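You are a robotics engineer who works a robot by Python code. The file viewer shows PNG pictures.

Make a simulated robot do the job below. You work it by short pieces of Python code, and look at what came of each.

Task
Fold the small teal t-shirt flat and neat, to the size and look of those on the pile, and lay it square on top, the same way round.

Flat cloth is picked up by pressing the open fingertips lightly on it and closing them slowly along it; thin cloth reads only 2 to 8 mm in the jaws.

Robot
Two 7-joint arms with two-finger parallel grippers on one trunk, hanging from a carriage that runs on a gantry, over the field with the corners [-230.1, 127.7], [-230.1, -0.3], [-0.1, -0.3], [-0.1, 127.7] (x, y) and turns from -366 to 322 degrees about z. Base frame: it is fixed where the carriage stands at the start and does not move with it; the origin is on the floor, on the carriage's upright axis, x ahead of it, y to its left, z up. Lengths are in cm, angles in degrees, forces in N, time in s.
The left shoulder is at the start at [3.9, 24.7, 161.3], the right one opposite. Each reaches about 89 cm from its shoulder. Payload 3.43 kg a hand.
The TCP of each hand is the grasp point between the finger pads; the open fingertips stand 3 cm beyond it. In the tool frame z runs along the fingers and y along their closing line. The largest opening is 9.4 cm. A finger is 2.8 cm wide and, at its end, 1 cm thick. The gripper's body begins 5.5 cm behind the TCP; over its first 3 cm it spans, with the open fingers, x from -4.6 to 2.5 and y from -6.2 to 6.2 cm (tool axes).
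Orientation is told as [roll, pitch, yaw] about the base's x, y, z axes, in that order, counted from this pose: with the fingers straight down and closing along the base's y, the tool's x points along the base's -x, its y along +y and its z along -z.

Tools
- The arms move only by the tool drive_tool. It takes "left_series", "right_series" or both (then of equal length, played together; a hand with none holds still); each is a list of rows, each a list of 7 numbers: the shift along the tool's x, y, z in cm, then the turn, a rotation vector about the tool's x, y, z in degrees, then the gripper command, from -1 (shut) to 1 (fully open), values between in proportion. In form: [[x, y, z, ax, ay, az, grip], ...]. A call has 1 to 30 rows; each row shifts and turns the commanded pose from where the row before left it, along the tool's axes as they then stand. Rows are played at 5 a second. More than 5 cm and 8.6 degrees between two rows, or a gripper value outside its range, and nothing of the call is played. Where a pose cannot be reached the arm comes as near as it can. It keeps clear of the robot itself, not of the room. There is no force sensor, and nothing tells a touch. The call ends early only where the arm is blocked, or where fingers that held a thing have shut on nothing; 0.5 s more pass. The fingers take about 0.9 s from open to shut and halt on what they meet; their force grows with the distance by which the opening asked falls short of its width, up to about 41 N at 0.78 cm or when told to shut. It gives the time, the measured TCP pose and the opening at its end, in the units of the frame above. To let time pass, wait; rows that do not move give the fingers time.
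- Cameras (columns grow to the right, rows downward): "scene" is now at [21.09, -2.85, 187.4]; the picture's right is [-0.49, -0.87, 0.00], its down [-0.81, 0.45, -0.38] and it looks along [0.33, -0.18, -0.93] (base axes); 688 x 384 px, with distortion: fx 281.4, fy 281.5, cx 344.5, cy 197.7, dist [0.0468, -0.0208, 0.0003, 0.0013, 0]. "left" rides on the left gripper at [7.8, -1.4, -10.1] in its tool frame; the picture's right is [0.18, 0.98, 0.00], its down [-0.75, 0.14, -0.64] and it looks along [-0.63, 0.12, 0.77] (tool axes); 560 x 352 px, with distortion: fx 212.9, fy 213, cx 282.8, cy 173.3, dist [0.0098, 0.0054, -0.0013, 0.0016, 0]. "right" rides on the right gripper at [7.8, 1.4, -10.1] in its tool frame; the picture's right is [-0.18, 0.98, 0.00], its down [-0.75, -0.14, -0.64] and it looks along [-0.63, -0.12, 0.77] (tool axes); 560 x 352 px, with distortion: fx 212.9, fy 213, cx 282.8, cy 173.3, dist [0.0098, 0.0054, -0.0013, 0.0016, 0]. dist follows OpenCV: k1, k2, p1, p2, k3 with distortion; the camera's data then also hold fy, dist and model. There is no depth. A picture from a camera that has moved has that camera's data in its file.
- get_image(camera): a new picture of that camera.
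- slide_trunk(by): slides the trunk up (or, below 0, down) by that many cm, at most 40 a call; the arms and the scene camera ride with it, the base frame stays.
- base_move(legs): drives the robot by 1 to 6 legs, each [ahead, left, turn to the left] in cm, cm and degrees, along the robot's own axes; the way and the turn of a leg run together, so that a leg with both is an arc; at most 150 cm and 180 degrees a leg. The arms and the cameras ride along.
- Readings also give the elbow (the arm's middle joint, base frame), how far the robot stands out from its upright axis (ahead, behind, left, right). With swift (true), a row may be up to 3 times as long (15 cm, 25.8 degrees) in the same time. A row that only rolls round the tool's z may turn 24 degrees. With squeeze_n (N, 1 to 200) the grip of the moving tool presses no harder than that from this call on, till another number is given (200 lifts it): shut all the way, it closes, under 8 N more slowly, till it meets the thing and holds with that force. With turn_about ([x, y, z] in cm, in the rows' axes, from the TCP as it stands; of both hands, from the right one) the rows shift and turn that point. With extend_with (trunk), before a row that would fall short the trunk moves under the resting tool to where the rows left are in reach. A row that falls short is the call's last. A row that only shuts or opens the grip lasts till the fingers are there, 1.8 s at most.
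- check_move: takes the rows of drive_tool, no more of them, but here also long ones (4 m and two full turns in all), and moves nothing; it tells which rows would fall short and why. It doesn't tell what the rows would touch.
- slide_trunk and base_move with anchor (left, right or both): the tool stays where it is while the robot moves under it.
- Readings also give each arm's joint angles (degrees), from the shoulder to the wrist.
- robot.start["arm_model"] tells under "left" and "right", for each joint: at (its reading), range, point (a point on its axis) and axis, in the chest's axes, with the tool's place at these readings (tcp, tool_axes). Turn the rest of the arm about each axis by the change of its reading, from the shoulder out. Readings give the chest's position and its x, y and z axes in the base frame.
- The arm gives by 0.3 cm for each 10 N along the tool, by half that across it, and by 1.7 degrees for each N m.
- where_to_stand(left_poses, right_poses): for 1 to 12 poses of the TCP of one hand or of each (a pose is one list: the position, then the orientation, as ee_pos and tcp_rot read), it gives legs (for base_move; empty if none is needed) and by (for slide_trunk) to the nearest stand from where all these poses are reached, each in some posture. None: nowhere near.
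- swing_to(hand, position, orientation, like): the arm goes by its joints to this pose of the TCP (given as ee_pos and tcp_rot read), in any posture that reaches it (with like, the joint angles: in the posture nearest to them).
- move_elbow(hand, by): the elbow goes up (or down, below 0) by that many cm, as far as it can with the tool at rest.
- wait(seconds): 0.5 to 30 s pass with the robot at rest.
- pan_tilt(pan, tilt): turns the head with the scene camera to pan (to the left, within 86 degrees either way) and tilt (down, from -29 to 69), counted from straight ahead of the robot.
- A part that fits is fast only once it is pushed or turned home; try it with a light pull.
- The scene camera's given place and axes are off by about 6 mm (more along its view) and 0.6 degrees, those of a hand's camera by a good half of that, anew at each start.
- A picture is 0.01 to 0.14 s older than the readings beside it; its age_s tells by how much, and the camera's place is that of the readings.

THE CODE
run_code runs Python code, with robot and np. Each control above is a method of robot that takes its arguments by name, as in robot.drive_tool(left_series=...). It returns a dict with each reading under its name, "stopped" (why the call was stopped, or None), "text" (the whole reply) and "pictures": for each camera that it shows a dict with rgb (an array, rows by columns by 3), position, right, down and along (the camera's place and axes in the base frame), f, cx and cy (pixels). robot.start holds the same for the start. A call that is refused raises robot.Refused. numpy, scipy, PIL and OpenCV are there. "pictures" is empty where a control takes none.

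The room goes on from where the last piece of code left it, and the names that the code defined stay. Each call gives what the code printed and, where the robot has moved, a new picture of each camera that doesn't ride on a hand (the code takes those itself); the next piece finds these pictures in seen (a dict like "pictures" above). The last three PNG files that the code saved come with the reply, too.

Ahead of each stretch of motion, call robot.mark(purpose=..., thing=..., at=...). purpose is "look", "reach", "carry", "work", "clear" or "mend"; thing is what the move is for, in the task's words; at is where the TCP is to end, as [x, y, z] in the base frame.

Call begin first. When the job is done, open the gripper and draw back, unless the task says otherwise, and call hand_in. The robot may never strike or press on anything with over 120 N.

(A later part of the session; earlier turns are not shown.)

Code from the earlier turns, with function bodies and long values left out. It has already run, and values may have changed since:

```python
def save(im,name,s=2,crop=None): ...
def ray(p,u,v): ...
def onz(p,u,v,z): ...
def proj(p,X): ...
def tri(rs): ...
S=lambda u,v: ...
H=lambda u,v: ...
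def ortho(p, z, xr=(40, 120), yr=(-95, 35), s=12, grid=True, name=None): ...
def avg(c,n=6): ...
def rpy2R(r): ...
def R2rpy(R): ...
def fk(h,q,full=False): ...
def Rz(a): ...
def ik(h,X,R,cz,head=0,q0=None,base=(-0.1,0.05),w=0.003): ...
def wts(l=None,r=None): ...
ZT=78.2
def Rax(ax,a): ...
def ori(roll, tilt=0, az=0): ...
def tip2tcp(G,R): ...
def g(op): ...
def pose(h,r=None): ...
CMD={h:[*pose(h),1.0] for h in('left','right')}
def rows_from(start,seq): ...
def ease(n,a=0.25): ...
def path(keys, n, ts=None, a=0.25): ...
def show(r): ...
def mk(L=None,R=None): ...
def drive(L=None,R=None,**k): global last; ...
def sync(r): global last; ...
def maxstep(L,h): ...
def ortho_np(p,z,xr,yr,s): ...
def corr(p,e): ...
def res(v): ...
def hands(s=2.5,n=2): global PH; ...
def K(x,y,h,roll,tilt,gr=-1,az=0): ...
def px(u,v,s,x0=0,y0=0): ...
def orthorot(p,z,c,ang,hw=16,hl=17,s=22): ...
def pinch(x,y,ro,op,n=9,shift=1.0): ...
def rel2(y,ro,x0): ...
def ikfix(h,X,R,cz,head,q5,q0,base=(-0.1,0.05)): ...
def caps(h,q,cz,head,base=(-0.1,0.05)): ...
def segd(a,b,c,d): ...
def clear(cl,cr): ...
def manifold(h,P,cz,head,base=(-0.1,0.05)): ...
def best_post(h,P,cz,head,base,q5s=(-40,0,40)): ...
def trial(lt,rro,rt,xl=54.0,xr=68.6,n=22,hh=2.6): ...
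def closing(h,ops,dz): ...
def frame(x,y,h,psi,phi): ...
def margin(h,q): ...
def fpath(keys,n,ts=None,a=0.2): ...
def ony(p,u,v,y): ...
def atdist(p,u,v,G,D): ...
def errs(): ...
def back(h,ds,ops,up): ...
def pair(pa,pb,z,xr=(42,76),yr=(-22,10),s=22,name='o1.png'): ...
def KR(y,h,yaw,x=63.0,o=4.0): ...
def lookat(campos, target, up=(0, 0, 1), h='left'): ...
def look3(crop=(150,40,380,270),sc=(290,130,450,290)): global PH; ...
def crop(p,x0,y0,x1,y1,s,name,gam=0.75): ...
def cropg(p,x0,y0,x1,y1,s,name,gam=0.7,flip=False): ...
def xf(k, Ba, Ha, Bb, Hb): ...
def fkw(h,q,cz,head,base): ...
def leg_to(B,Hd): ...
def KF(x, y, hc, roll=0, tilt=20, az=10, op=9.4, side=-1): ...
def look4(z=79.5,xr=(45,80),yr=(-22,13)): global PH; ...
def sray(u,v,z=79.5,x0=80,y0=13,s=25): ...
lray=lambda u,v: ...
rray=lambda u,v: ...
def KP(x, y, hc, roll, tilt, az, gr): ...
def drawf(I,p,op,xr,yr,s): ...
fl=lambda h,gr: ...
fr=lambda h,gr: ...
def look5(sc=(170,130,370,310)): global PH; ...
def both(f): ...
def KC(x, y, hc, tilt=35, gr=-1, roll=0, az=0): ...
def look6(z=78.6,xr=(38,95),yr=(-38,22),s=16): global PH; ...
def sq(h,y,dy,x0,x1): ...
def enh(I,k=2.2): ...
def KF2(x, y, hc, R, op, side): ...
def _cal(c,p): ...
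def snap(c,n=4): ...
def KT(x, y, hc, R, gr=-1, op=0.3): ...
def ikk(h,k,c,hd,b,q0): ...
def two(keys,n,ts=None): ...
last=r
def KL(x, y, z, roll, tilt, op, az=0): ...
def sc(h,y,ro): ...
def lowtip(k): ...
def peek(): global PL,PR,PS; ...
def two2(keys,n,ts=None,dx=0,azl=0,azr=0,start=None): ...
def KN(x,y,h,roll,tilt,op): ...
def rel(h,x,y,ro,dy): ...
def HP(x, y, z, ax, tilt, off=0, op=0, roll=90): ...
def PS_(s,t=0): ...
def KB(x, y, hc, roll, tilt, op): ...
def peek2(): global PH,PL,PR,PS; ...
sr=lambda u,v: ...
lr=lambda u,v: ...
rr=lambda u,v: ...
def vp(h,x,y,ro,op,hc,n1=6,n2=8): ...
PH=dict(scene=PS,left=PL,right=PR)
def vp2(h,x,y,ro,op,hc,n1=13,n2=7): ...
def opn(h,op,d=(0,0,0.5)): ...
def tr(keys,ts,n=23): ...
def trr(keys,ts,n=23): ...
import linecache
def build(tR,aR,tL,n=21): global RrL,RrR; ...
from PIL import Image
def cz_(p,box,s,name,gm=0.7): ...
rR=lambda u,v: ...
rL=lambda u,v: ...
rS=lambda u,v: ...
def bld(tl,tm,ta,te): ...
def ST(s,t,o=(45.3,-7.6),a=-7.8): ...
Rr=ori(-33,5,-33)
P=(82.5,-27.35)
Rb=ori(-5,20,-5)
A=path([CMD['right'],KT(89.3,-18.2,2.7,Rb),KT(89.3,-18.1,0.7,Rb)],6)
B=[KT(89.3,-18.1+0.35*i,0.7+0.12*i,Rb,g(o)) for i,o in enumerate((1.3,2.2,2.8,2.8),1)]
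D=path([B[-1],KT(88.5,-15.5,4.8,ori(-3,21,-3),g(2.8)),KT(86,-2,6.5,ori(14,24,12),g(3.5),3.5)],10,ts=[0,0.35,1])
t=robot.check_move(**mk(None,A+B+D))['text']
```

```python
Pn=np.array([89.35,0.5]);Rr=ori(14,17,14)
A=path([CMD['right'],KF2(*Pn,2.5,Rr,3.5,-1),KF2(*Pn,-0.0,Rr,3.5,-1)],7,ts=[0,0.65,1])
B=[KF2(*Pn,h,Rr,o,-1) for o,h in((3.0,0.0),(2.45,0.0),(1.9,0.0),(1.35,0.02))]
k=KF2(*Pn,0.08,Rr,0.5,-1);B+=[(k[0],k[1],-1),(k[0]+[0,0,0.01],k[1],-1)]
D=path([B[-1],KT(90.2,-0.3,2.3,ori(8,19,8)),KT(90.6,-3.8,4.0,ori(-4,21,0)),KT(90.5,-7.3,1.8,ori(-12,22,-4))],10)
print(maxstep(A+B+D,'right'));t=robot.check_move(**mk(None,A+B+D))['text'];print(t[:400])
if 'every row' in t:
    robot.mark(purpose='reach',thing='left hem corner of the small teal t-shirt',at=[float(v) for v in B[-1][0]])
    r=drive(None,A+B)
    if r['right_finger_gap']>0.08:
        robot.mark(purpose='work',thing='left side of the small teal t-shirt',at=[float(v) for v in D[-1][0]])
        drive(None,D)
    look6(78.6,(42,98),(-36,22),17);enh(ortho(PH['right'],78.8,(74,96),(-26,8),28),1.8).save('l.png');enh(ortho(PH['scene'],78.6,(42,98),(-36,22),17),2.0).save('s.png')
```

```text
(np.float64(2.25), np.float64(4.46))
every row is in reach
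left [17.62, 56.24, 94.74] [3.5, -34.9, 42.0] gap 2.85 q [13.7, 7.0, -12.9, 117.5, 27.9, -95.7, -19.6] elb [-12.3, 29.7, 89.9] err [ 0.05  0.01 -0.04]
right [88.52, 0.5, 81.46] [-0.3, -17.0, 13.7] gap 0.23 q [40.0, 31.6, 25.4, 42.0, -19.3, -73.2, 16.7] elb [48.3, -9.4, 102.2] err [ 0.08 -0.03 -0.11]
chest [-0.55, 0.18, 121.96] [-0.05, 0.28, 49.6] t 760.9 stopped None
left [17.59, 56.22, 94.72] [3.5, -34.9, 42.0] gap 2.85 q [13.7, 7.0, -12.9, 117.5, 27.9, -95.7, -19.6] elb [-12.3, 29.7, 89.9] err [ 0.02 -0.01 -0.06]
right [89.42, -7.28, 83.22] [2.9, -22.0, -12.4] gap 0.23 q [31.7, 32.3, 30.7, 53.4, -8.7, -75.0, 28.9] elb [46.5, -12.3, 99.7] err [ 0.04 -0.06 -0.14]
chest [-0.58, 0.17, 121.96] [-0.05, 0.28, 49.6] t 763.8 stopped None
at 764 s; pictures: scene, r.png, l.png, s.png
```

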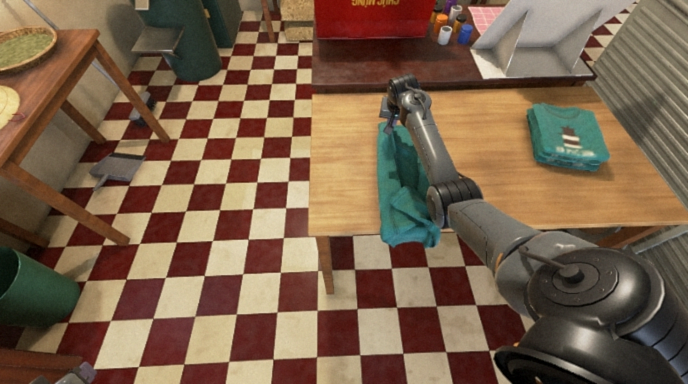

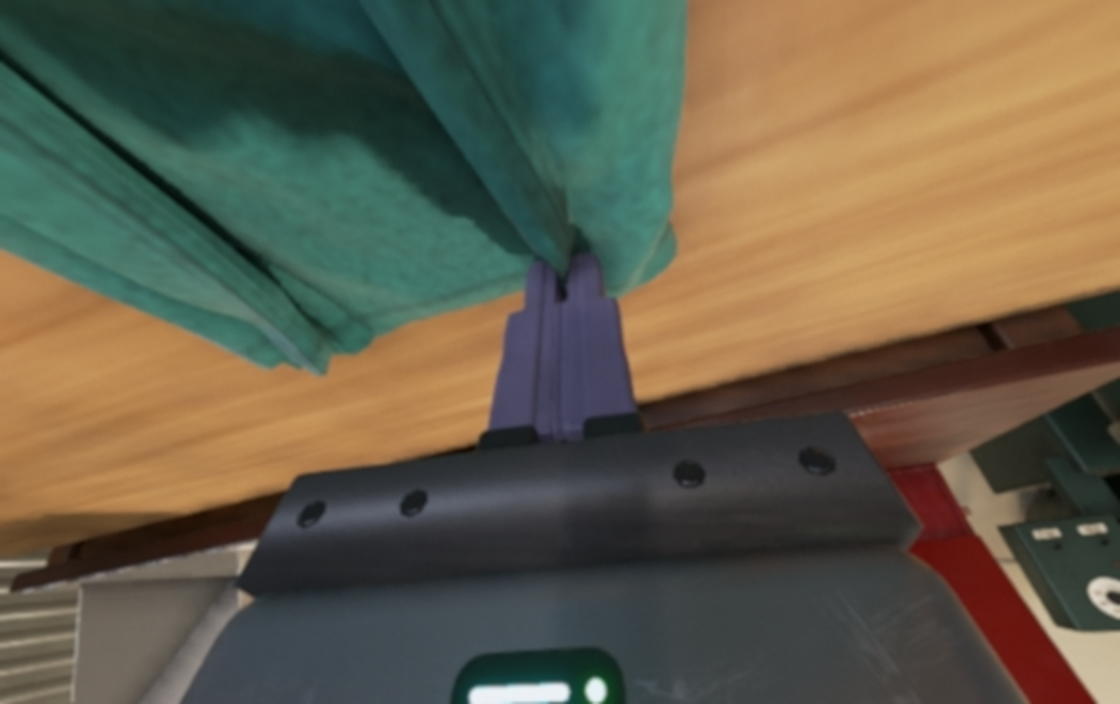

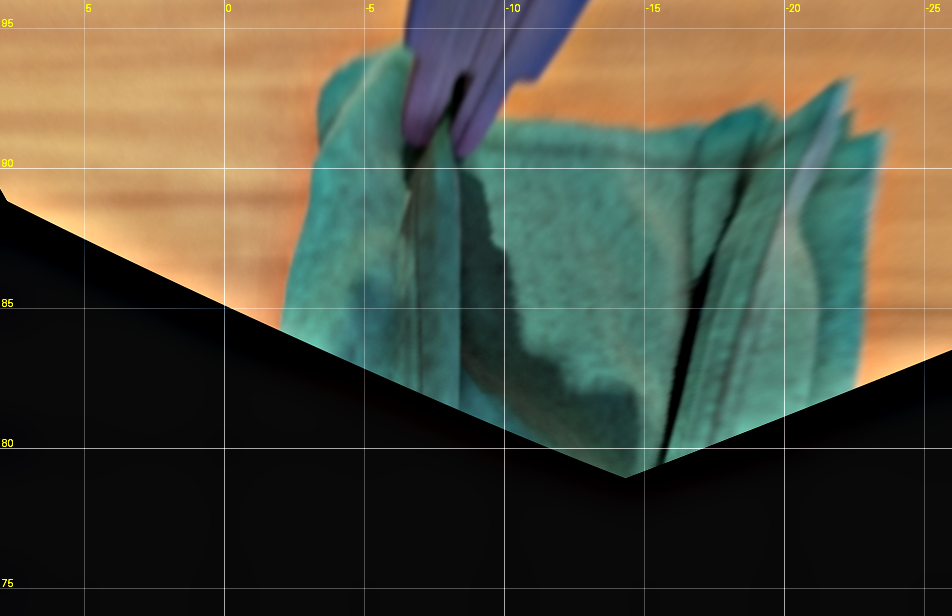

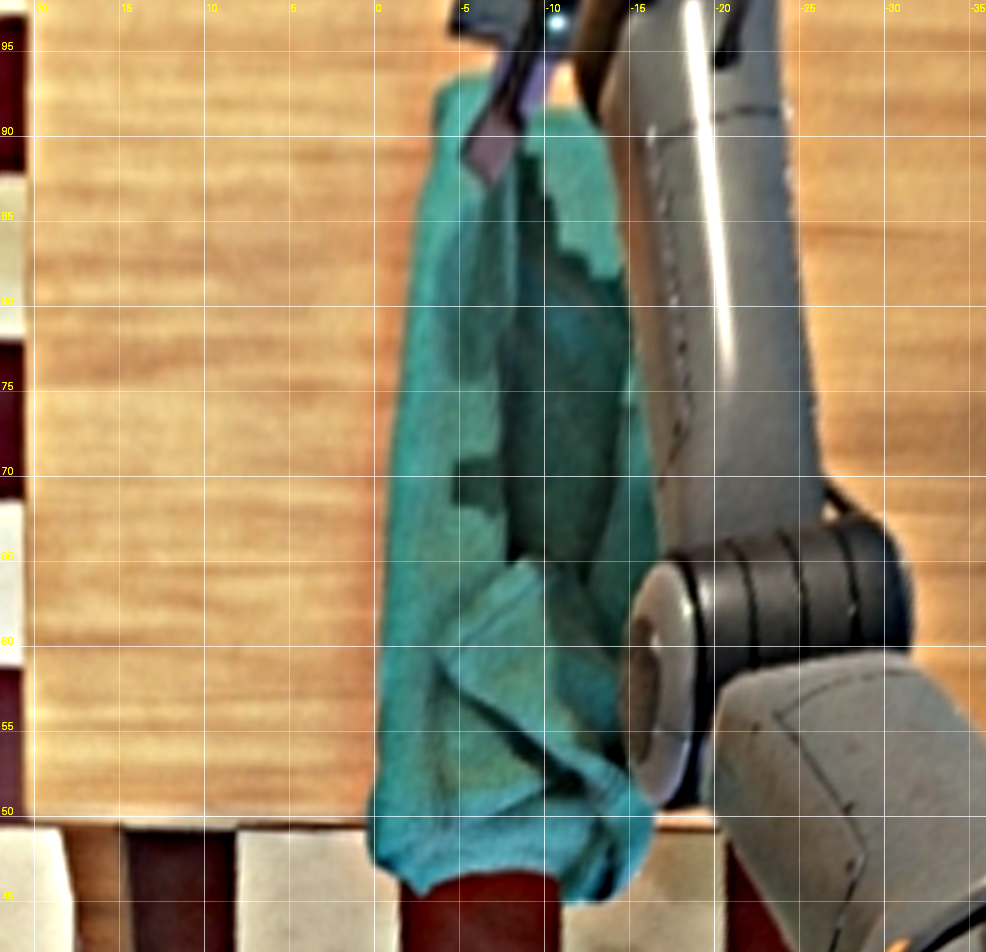

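```python
Rb=ori(-12,22,-4)
A=path([CMD['right'],KT(90.3,-8.8,1.3,Rb),KT(90.2,-9.3,0.55,Rb)],4)
B=[KT(90.2,-9.3-0.35*i,0.55+0.1*i,Rb,g(o)) for i,o in enumerate((1.3,2.2,2.8,2.8),1)]
D=path([B[-1],KT(89.3,-12.0,4.5,ori(-10,22,-5),g(2.8)),KT(86.5,-20,6.5,ori(-8,24,-8),g(0.5),0.5)],8,ts=[0,0.4,1])
print(maxstep(A+B+D,'right'));t=robot.check_move(**mk(None,A+B+D))['text'];print(t[:400])
if 'every row' in t:
    robot.mark(purpose='work',thing='left side of the small teal t-shirt',at=[float(v) for v in A[-1][0]])
    drive(None,A+B)
    robot.mark(purpose='reach',thing='right hem flap of the small teal t-shirt',at=[88,-21,81.5])
    drive(None,D)
    look6(78.6,(42,98),(-36,22),17);enh(ortho(PH['right'],79.0,(74,96),(-28,2),30),1.8).save('l.png');enh(ortho(PH['scene'],78.6,(42,98),(-36,22),17),2.0).save('s.png')
```

```text
(np.float64(2.47), np.float64(0.83))
every row is in reach
left [17.6, 56.21, 94.72] [3.5, -34.9, 42.0] gap 2.85 q [13.7, 7.0, -12.9, 117.5, 27.9, -95.7, -19.6] elb [-12.3, 29.7, 89.9] err [ 0.03 -0.02 -0.06]
right [89.21, -10.77, 82.41] [3.0, -22.0, -12.7] gap 2.85 q [29.0, 33.0, 35.3, 54.0, -10.4, -74.2, 27.1] elb [46.1, -13.7, 99.2] err [ 0.13 -0.15 -0.1 ]
chest [-0.57, 0.16, 121.96] [-0.05, 0.28, 49.6] t 766.2 stopped None
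left [17.59, 56.23, 94.72] [3.5, -34.9, 42.0] gap 2.85 q [13.7, 7.0, -12.9, 117.5, 27.9, -95.7, -19.6] elb [-12.3, 29.7, 89.9] err [ 0.02  0.   -0.06]
right [85.31, -19.95, 87.98] [-0.1, -24.1, -8.2] gap 0.65 q [19.8, 30.7, 51.8, 73.6, -18.4, -85.2, 19.2] elb [42.9, -16.6, 96.4] err [ 0.02 -0.12 -0.03]
chest [-0.58, 0.18, 121.96] [-0.05, 0.28, 49.6] t 768.3 stopped None
at 768 s; pictures: scene, r.png, l.png, s.png
```

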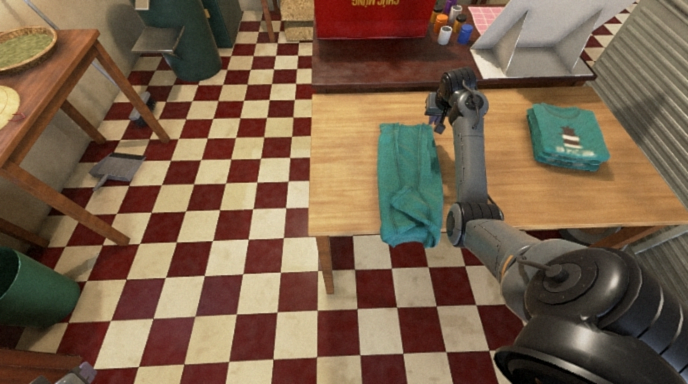

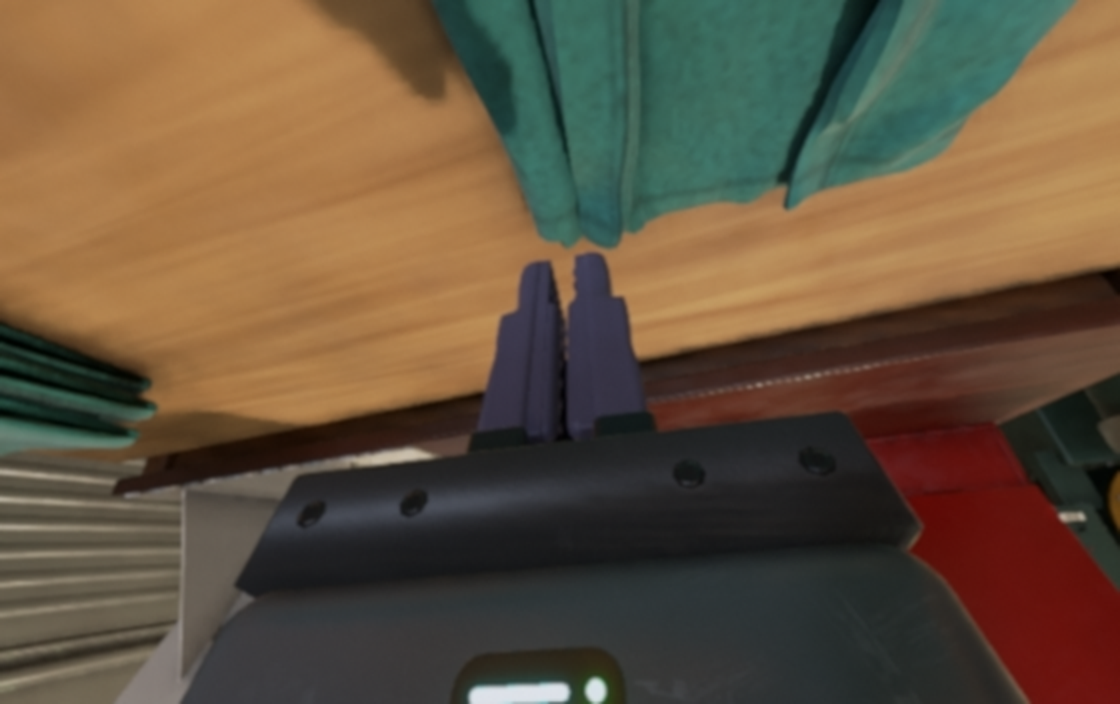

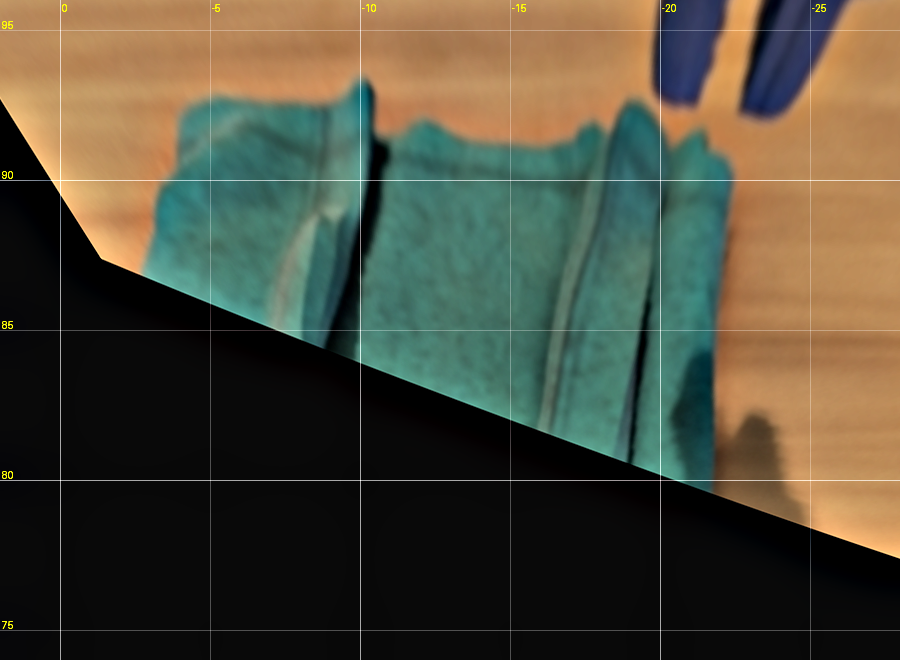

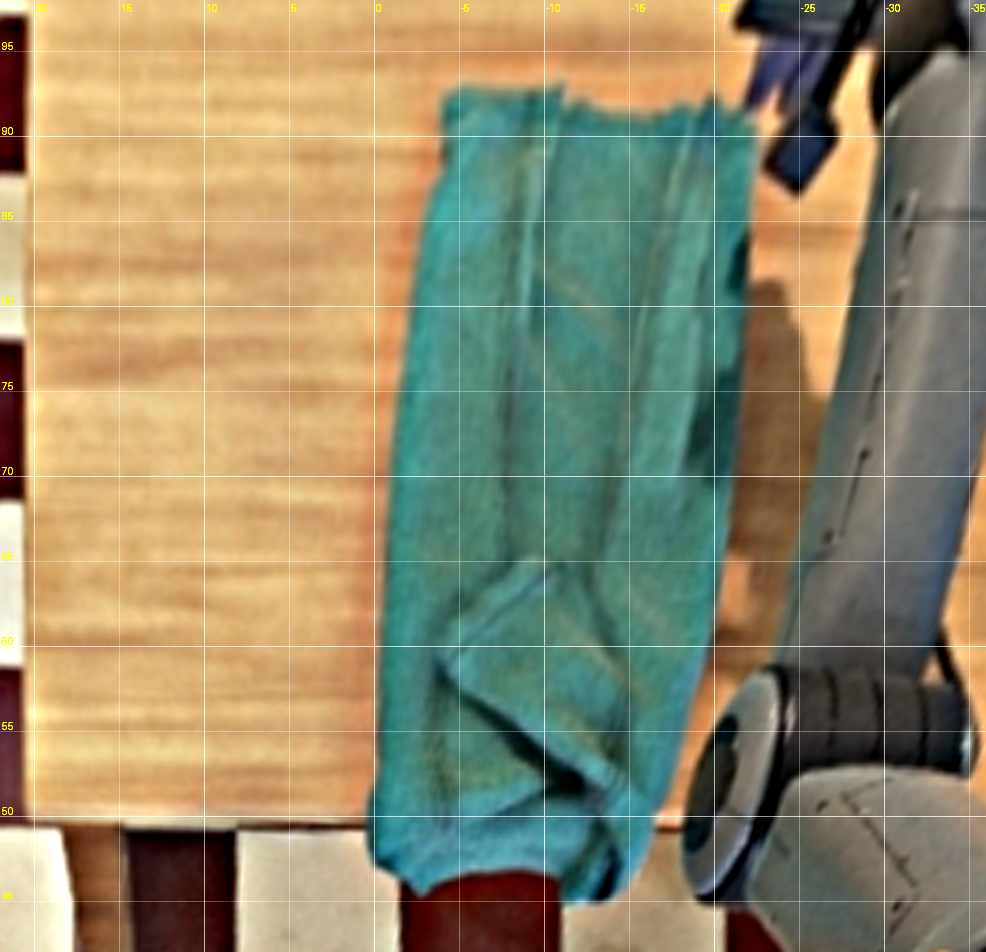

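```python
PILE0=snap('scene',8)
PP=np.array([81.8,-63.7]);Rp=ori(-38,32,-38);HP0=82.75-ZT
R_=path([CMD['right'],KT(80,-38,10,ori(-22,30,-25),g(4),4),KT(77,-57,9.5,Rp,g(8),8)],14,ts=[0,0.5,1])
print(maxstep(R_,'right'));t=robot.check_move(**mk(None,R_))['text'];print(t[:400])
for cz in (122,118,115):
    k=KT(*PP,HP0,Rp,g(8),8);q,e,a=ik('right',k[0],k[1],cz,49.6,last['right_joint angles'],base=(-0.58,0.17));print(cz,round(e,2),q.round())
    k=KT(59.6,-30.8,HP0,Rp,g(8),8);q,e,a=ik('right',k[0],k[1],cz,49.6,last['right_joint angles'],base=(-0.58,0.17));print('  end',round(e,2),q.round())
if 'every row' in t:
    robot.mark(purpose='reach',thing='pile of folded t-shirts',at=[80.5,-62.7,86])
    drive(None,R_)
    r=robot.slide_trunk(by=-5,anchor='right');sync(r);show(r)
    PH={c:snap(c,4) for c in ('right','scene')};save(PH['right']['rgb'],'r.png',2);enh(ortho(PH['right'],82.75,(64,100),(-82,-46),24),1.5).save('l.png');enh(ortho(PILE0,82.75,(64,100),(-82,-46),24),1.5).save('s.png')
```

```text
(np.float64(3.44), np.float64(2.79))
every row is in reach
122 0.36 [  1.  68.  90.  11.  -1. -47.  -2.]
  end 0.0 [-18.  -1.  63. 126.  -9. -89.  38.]
118 0.01 [ -3.  64.  90.  25.  -7. -56.   6.]
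  end 0.0 [-11.  -0.  68. 130. -13. -96.  35.]
115 0.01 [ -3.  63.  90.  31.  -8. -62.   6.]
  end 0.0 [  -7.    1.   71.  132.  -15. -101.   33.]
left [17.57, 56.24, 94.73] [3.5, -34.9, 42.0] gap 2.85 q [13.8, 7.0, -13.0, 117.6, 27.9, -95.8, -19.5] elb [-12.3, 29.8, 89.9] err [ 0.    0.01 -0.05]
right [75.72, -56.07, 91.0] [0.0, -32.2, -38.1] gap 7.87 q [-3.2, 42.0, 89.1, 66.7, -16.6, -75.8, 16.9] elb [39.1, -29.8, 98.8] err [-0.03 -0.05  0.01]
chest [-0.59, 0.19, 121.87] [-0.05, 0.28, 49.6] t 771.6 stopped None
left [17.59, 56.2, 89.71] [3.5, -34.9, 42.0] gap 2.85 q [13.9, 7.1, -13.1, 117.6, 28.1, -95.8, -19.6] elb [-12.3, 29.8, 84.9] err [0. 0. 0.]
right [75.74, -56.09, 91.09] [0.0, -32.3, -38.0] gap 7.87 q [-1.6, 44.9, 90.4, 70.0, -18.6, -82.2, 17.1] elb [40.3, -30.0, 95.0] err [0. 0. 0.]
chest [-0.58, 0.17, 116.84] [-0.05, 0.28, 49.6] t 772.9 stopped None
at 773 s; pictures: scene, r.png, l.png, s.png
```

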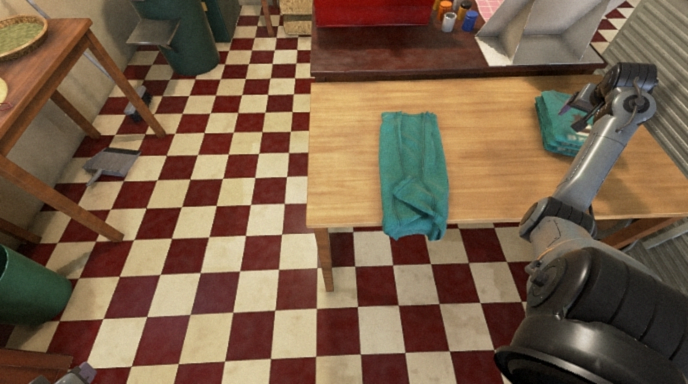

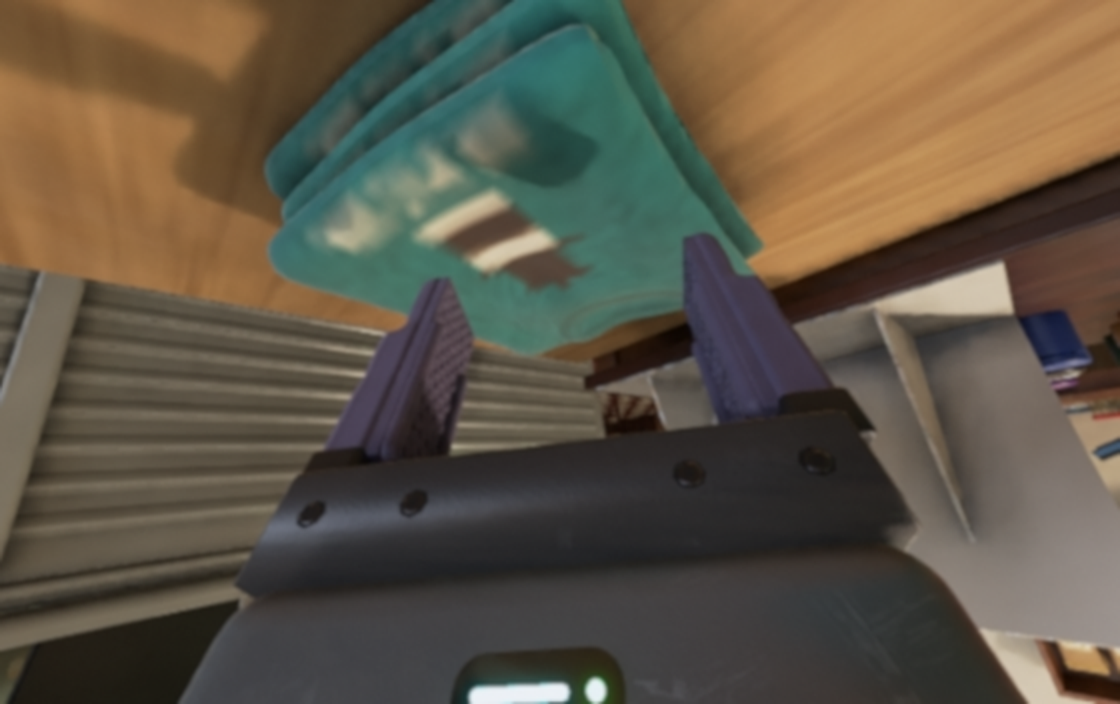

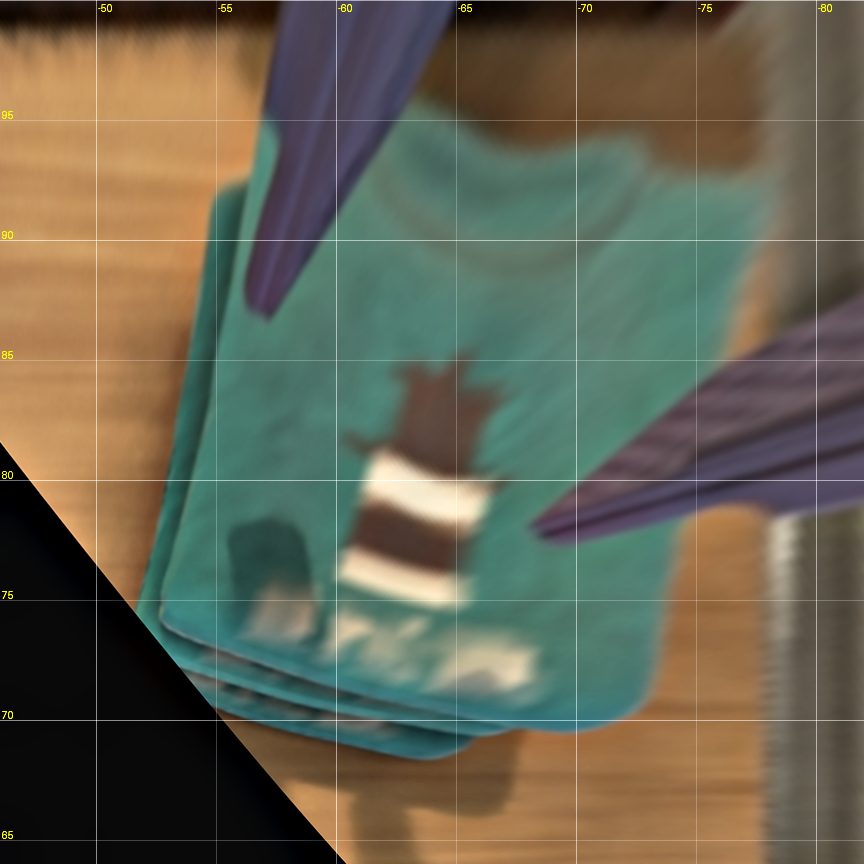

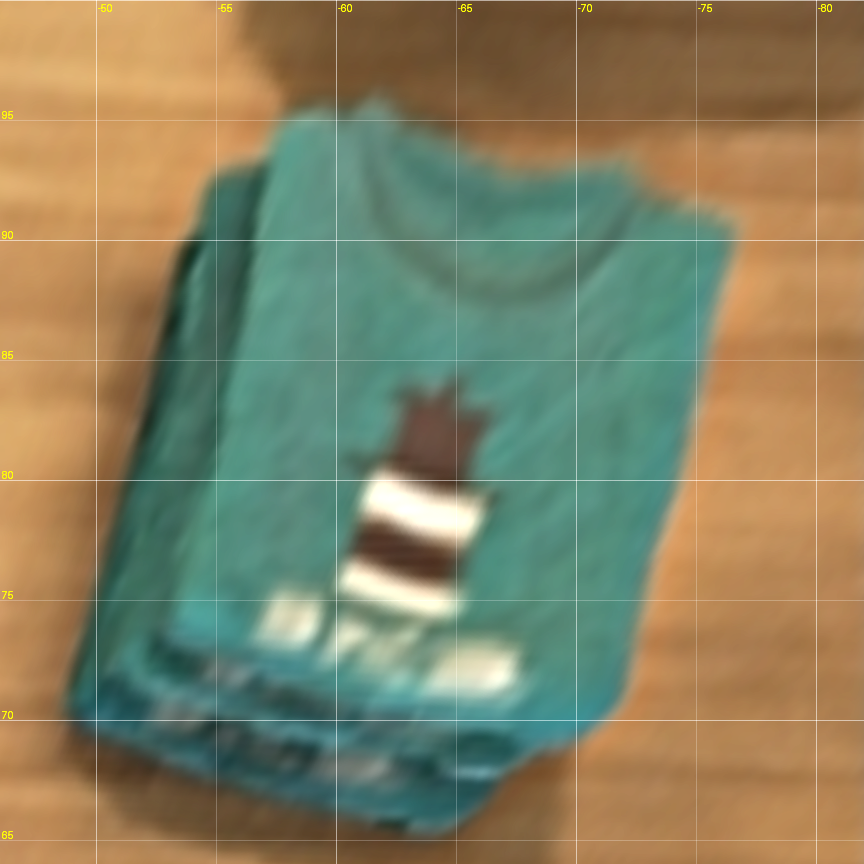

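```python
A=path([CMD['right'],KT(81.3,-63.0,6.8,Rp,g(8),8),KT(*PP,5.1,Rp,g(8),8)],8,ts=[0,0.65,1])
print(maxstep(A,'right'));t=robot.check_move(**mk(None,A))['text'];print(t[:200])
robot.mark(purpose='reach',thing='pile of folded t-shirts',at=[float(v) for v in A[-1][0]])
import io,contextlib
def qdrive(L=None,R=None,**k):
    with contextlib.redirect_stdout(io.StringIO()): r=drive(L,R,**k)
    return r
r=qdrive(None,A);e0=np.array(r['right_ee_pos'])-CMD['right'][0];print(5.1,e0.round(2))
hcp=5.1
for i in range(5):
    hcp-=0.3
    r=qdrive(None,[KT(*PP,hcp,Rp,g(8),8)]);e=np.array(r['right_ee_pos'])-CMD['right'][0];print(round(hcp,2),e.round(2),r['right_tcp_rot'])
    if e[2]-e0[2]>0.2: break
PH={c:snap(c,4) for c in ('right','scene')};save(PH['right']['rgb'],'r.png',2)
```

```text
(np.float64(2.12), np.float64(0.07))
every row is in reach
5.1 [-0.03 -0.01  0.34]
4.8 [ 0.   -0.03  0.62] [0.0, -32.2, -38.1]
at 775 s; pictures: scene, r.png
```

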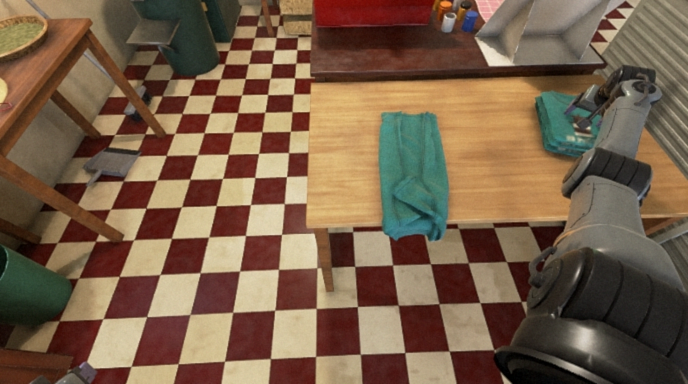

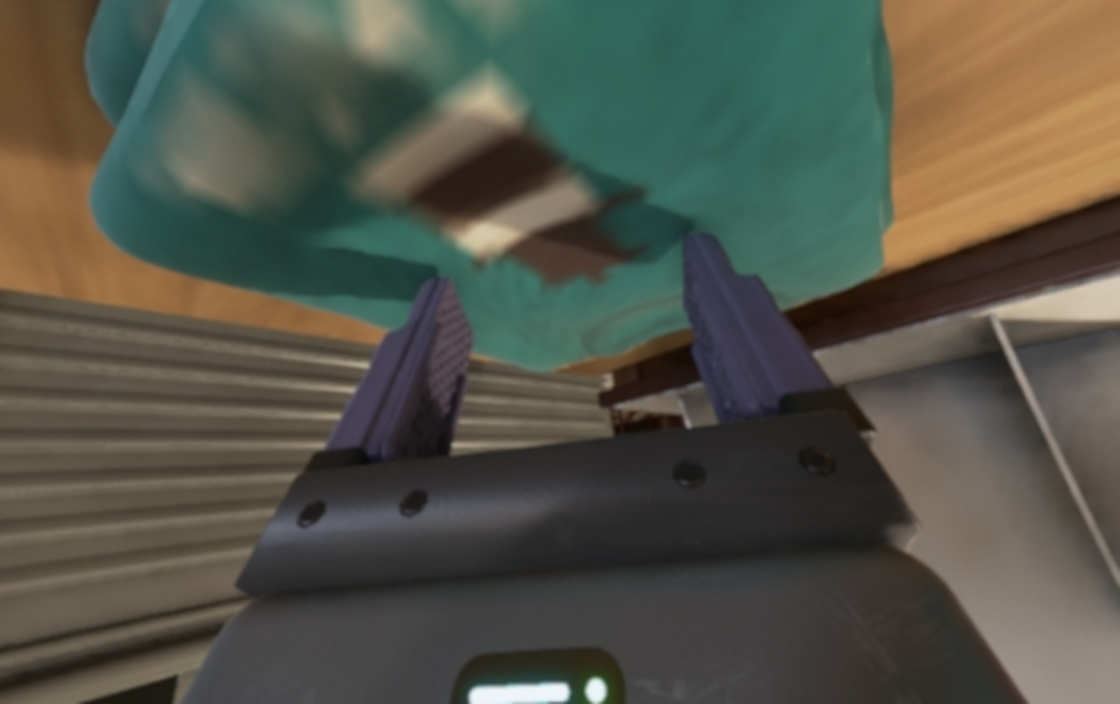

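```python
pre=PH['right'];preS=PH['scene']
dv=np.array([-0.56,0.83])
A=[KT(*PP,5.17,Rp,g(8),8)]+[KT(*(PP+dv*d),5.17,Rp,g(8),8) for d in (0.4,1.1,1.9,2.5)]
robot.mark(purpose='work',thing='pile of folded t-shirts',at=[float(v) for v in A[-1][0]])
r=drive(None,A)
PH={c:snap(c,4) for c in ('right','scene')};save(PH['right']['rgb'],'r.png',2)
a=ortho(preS,82.75,(64,100),(-82,-46),16);b=ortho(PH['scene'],82.75,(64,100),(-82,-46),16)
im=Image.new('RGB',(a.width*2,a.height));im.paste(a,(0,0));im.paste(b,(a.width,0));im.save('s.png')
```

```text
left [17.7, 56.09, 89.66] [3.4, -34.9, 42.0] gap 2.85 q [13.8, 7.1, -13.1, 117.6, 28.1, -95.8, -19.6] elb [-12.3, 29.8, 84.9] err [ 0.11 -0.11 -0.05]
right [79.32, -60.87, 87.05] [0.0, -32.6, -38.2] gap 7.87 q [-5.0, 55.0, 89.9, 44.9, -13.7, -66.7, 13.7] elb [42.4, -32.9, 100.1] err [ 0.17 -0.22  0.39]
chest [-0.49, 0.08, 116.87] [-0.05, 0.28, 49.6] t 776.5 stopped None
at 776 s; pictures: scene, r.png, s.png
```

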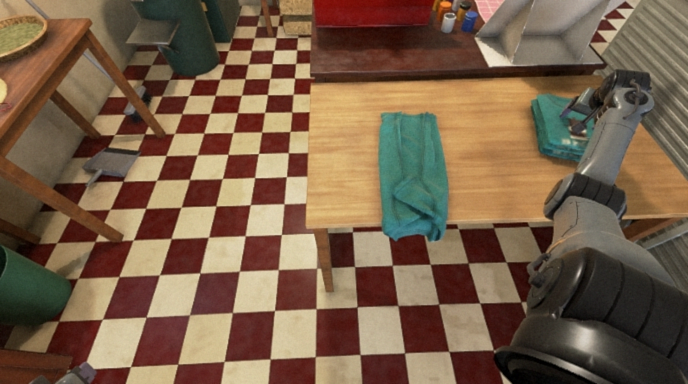

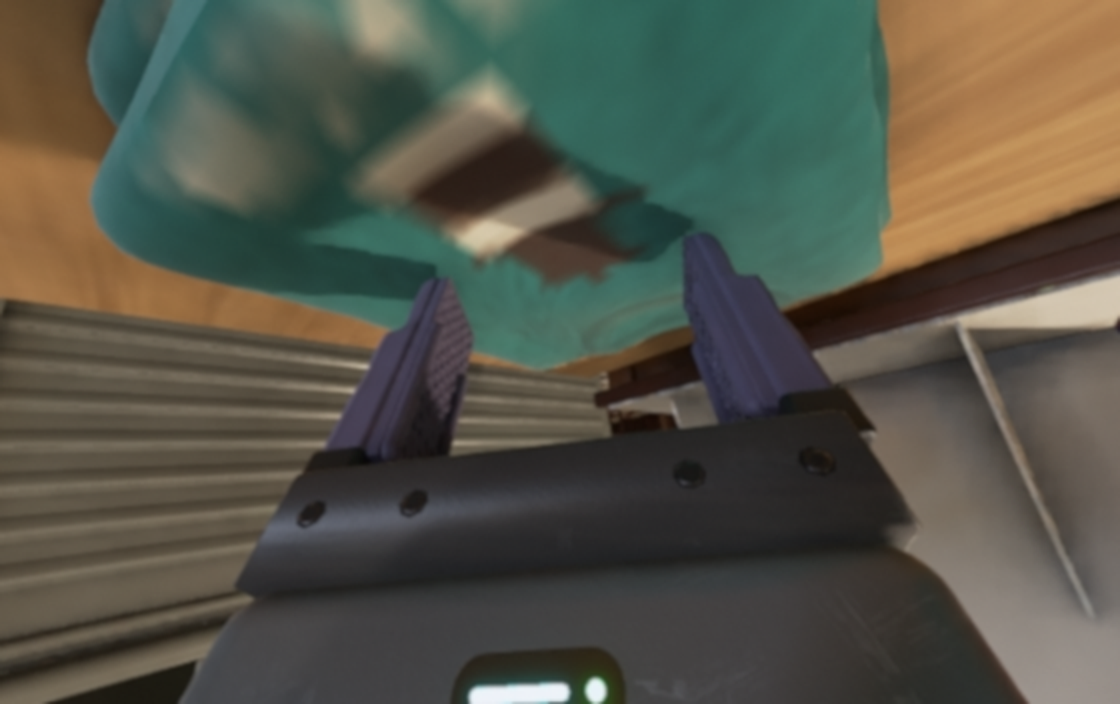

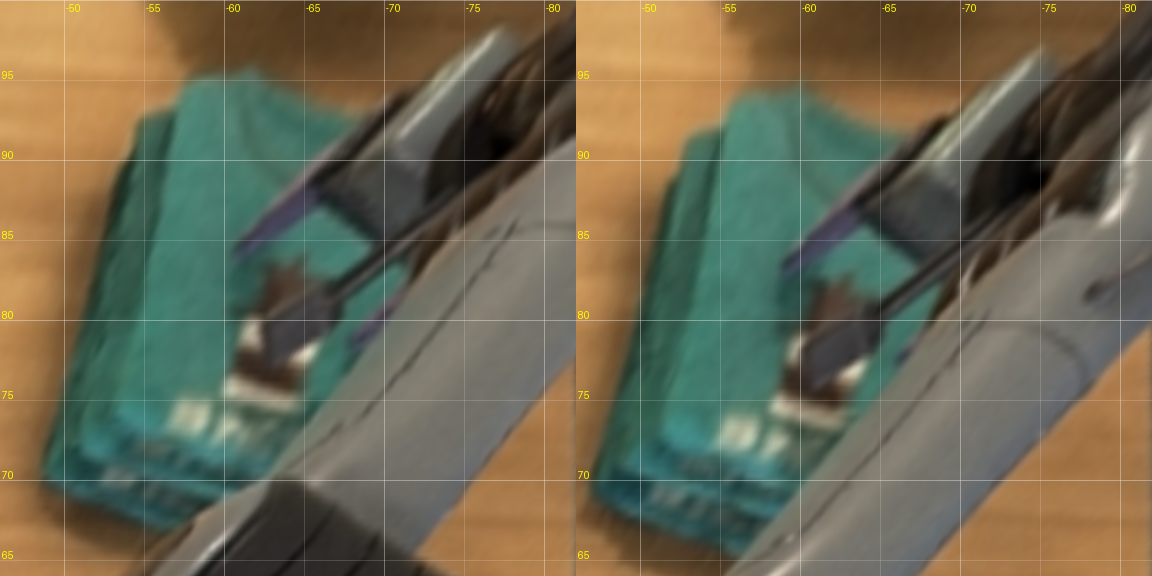

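```python
Rp2=ori(-40,32,-40)
P1=PP+dv*2.5
A=path([CMD['right'],KT(*(P1+dv*2),5.3,Rp,g(8),8),KT(59.6,-31.3,5.3,Rp2,g(8),8)],20,ts=[0,0.06,1])
print(maxstep(A,'right'));t=robot.check_move(**mk(None,A))['text'];print(t[:300])
if 'every row' in t:
    robot.mark(purpose='work',thing='pile of folded t-shirts',at=[float(v) for v in A[-1][0]])
    r=drive(None,A)
    PH={c:snap(c,4) for c in ('right','scene')};save(PH['right']['rgb'],'r.png',2);enh(ortho(PH['scene'],79,(42,98),(-50,8),17),1.6).save('s.png')
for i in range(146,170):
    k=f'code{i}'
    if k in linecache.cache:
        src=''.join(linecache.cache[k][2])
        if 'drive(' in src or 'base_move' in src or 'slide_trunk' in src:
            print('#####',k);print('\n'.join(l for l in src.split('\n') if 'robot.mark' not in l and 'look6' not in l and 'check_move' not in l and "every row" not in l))
```

```text
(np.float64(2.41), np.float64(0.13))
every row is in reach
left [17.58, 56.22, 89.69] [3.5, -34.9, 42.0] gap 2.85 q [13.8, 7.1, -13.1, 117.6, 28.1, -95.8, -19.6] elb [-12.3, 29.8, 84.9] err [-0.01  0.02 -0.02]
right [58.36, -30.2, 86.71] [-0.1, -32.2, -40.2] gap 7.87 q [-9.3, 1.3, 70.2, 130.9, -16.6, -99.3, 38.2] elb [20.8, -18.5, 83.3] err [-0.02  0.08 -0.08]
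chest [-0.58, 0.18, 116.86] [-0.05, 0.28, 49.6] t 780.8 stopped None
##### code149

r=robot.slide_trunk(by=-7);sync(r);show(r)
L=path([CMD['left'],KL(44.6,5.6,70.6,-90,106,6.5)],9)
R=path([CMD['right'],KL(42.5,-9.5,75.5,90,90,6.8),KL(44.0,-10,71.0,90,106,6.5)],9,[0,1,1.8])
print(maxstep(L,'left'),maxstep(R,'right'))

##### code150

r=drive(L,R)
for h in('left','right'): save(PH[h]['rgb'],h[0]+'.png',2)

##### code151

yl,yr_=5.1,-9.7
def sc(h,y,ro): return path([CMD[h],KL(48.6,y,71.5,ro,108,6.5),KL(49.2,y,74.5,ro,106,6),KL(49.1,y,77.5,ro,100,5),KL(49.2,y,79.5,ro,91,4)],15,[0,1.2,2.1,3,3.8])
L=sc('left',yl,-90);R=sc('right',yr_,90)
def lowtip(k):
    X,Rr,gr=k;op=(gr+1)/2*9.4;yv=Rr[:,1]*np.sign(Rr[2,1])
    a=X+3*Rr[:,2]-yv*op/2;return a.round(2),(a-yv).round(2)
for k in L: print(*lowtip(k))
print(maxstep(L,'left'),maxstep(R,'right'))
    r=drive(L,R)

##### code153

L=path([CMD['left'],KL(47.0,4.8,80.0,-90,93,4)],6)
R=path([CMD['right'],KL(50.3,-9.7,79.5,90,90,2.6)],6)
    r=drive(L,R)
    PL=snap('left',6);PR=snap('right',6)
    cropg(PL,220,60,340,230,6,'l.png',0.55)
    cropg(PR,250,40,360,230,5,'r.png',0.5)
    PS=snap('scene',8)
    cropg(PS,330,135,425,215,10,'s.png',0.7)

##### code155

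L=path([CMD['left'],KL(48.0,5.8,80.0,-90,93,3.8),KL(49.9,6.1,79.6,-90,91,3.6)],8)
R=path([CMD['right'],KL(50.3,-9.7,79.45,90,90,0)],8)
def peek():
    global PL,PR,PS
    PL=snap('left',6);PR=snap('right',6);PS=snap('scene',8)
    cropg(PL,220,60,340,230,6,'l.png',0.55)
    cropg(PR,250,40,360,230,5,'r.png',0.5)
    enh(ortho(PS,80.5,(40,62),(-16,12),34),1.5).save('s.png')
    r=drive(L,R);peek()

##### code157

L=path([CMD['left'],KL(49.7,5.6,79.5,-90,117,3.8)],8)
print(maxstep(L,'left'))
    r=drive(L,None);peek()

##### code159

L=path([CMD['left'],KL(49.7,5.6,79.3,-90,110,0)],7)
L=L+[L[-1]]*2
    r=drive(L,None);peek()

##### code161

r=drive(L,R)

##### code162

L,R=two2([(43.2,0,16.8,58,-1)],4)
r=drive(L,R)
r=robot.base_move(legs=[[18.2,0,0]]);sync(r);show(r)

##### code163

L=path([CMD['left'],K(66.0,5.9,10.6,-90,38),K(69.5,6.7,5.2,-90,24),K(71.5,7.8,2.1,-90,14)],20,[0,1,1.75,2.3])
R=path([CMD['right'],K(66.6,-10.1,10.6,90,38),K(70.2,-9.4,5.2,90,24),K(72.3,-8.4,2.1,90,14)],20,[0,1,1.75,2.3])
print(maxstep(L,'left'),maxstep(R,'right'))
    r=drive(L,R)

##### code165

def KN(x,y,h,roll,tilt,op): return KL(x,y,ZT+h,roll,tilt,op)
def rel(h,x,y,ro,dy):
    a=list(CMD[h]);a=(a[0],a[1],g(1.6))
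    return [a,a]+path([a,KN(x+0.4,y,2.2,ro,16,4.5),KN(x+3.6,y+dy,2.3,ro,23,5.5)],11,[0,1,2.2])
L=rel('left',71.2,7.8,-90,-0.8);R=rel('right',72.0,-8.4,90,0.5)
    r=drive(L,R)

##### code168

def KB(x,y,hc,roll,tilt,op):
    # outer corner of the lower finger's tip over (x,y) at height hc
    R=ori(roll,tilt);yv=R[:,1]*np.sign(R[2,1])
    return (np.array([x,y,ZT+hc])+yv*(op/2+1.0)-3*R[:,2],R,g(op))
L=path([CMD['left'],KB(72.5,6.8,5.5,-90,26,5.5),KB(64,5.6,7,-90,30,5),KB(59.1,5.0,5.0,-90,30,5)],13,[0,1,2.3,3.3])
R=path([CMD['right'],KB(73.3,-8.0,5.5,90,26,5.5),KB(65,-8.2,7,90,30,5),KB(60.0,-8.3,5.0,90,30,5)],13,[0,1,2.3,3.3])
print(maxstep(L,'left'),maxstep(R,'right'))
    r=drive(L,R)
at 781 s; pictures: scene, r.png, s.png
```

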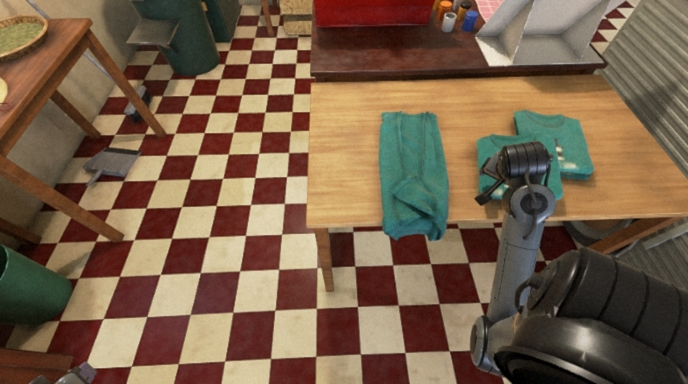

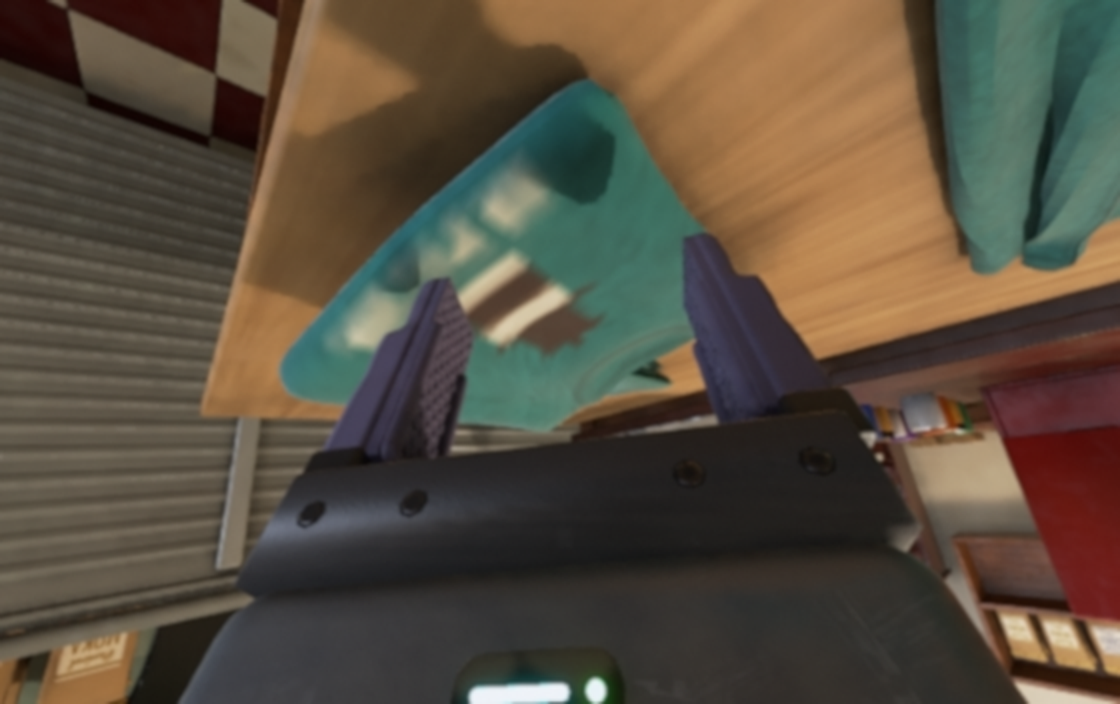

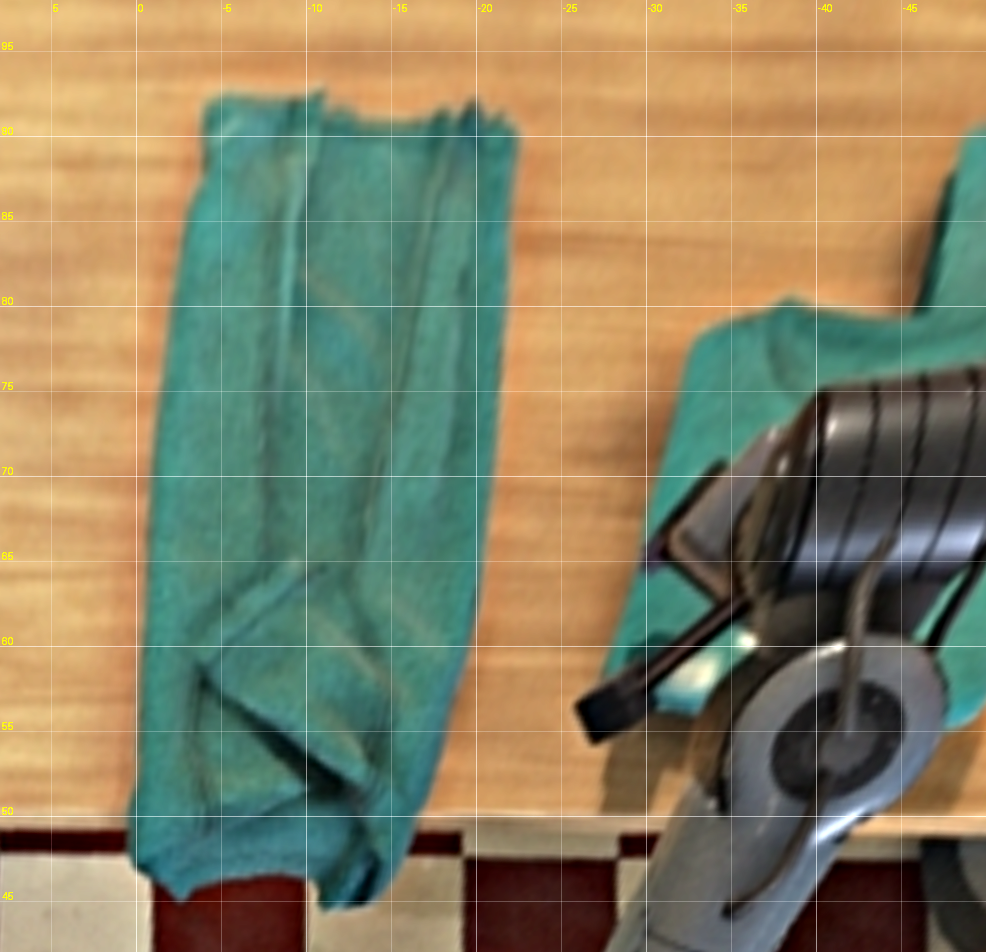

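```python
PSn=snap('scene',10);PR=snap('right',6)
cz_(PSn,(460,95,620,225),7,'s.png',0.8)
enh(ortho(PSn,81.5,(48,100),(-80,-22),16),1.6).save('l.png')
cz_(PR,(120,20,400,240),4,'r.png',0.7)
```

```text
at 781 s; pictures: s.png, l.png, r.png
```

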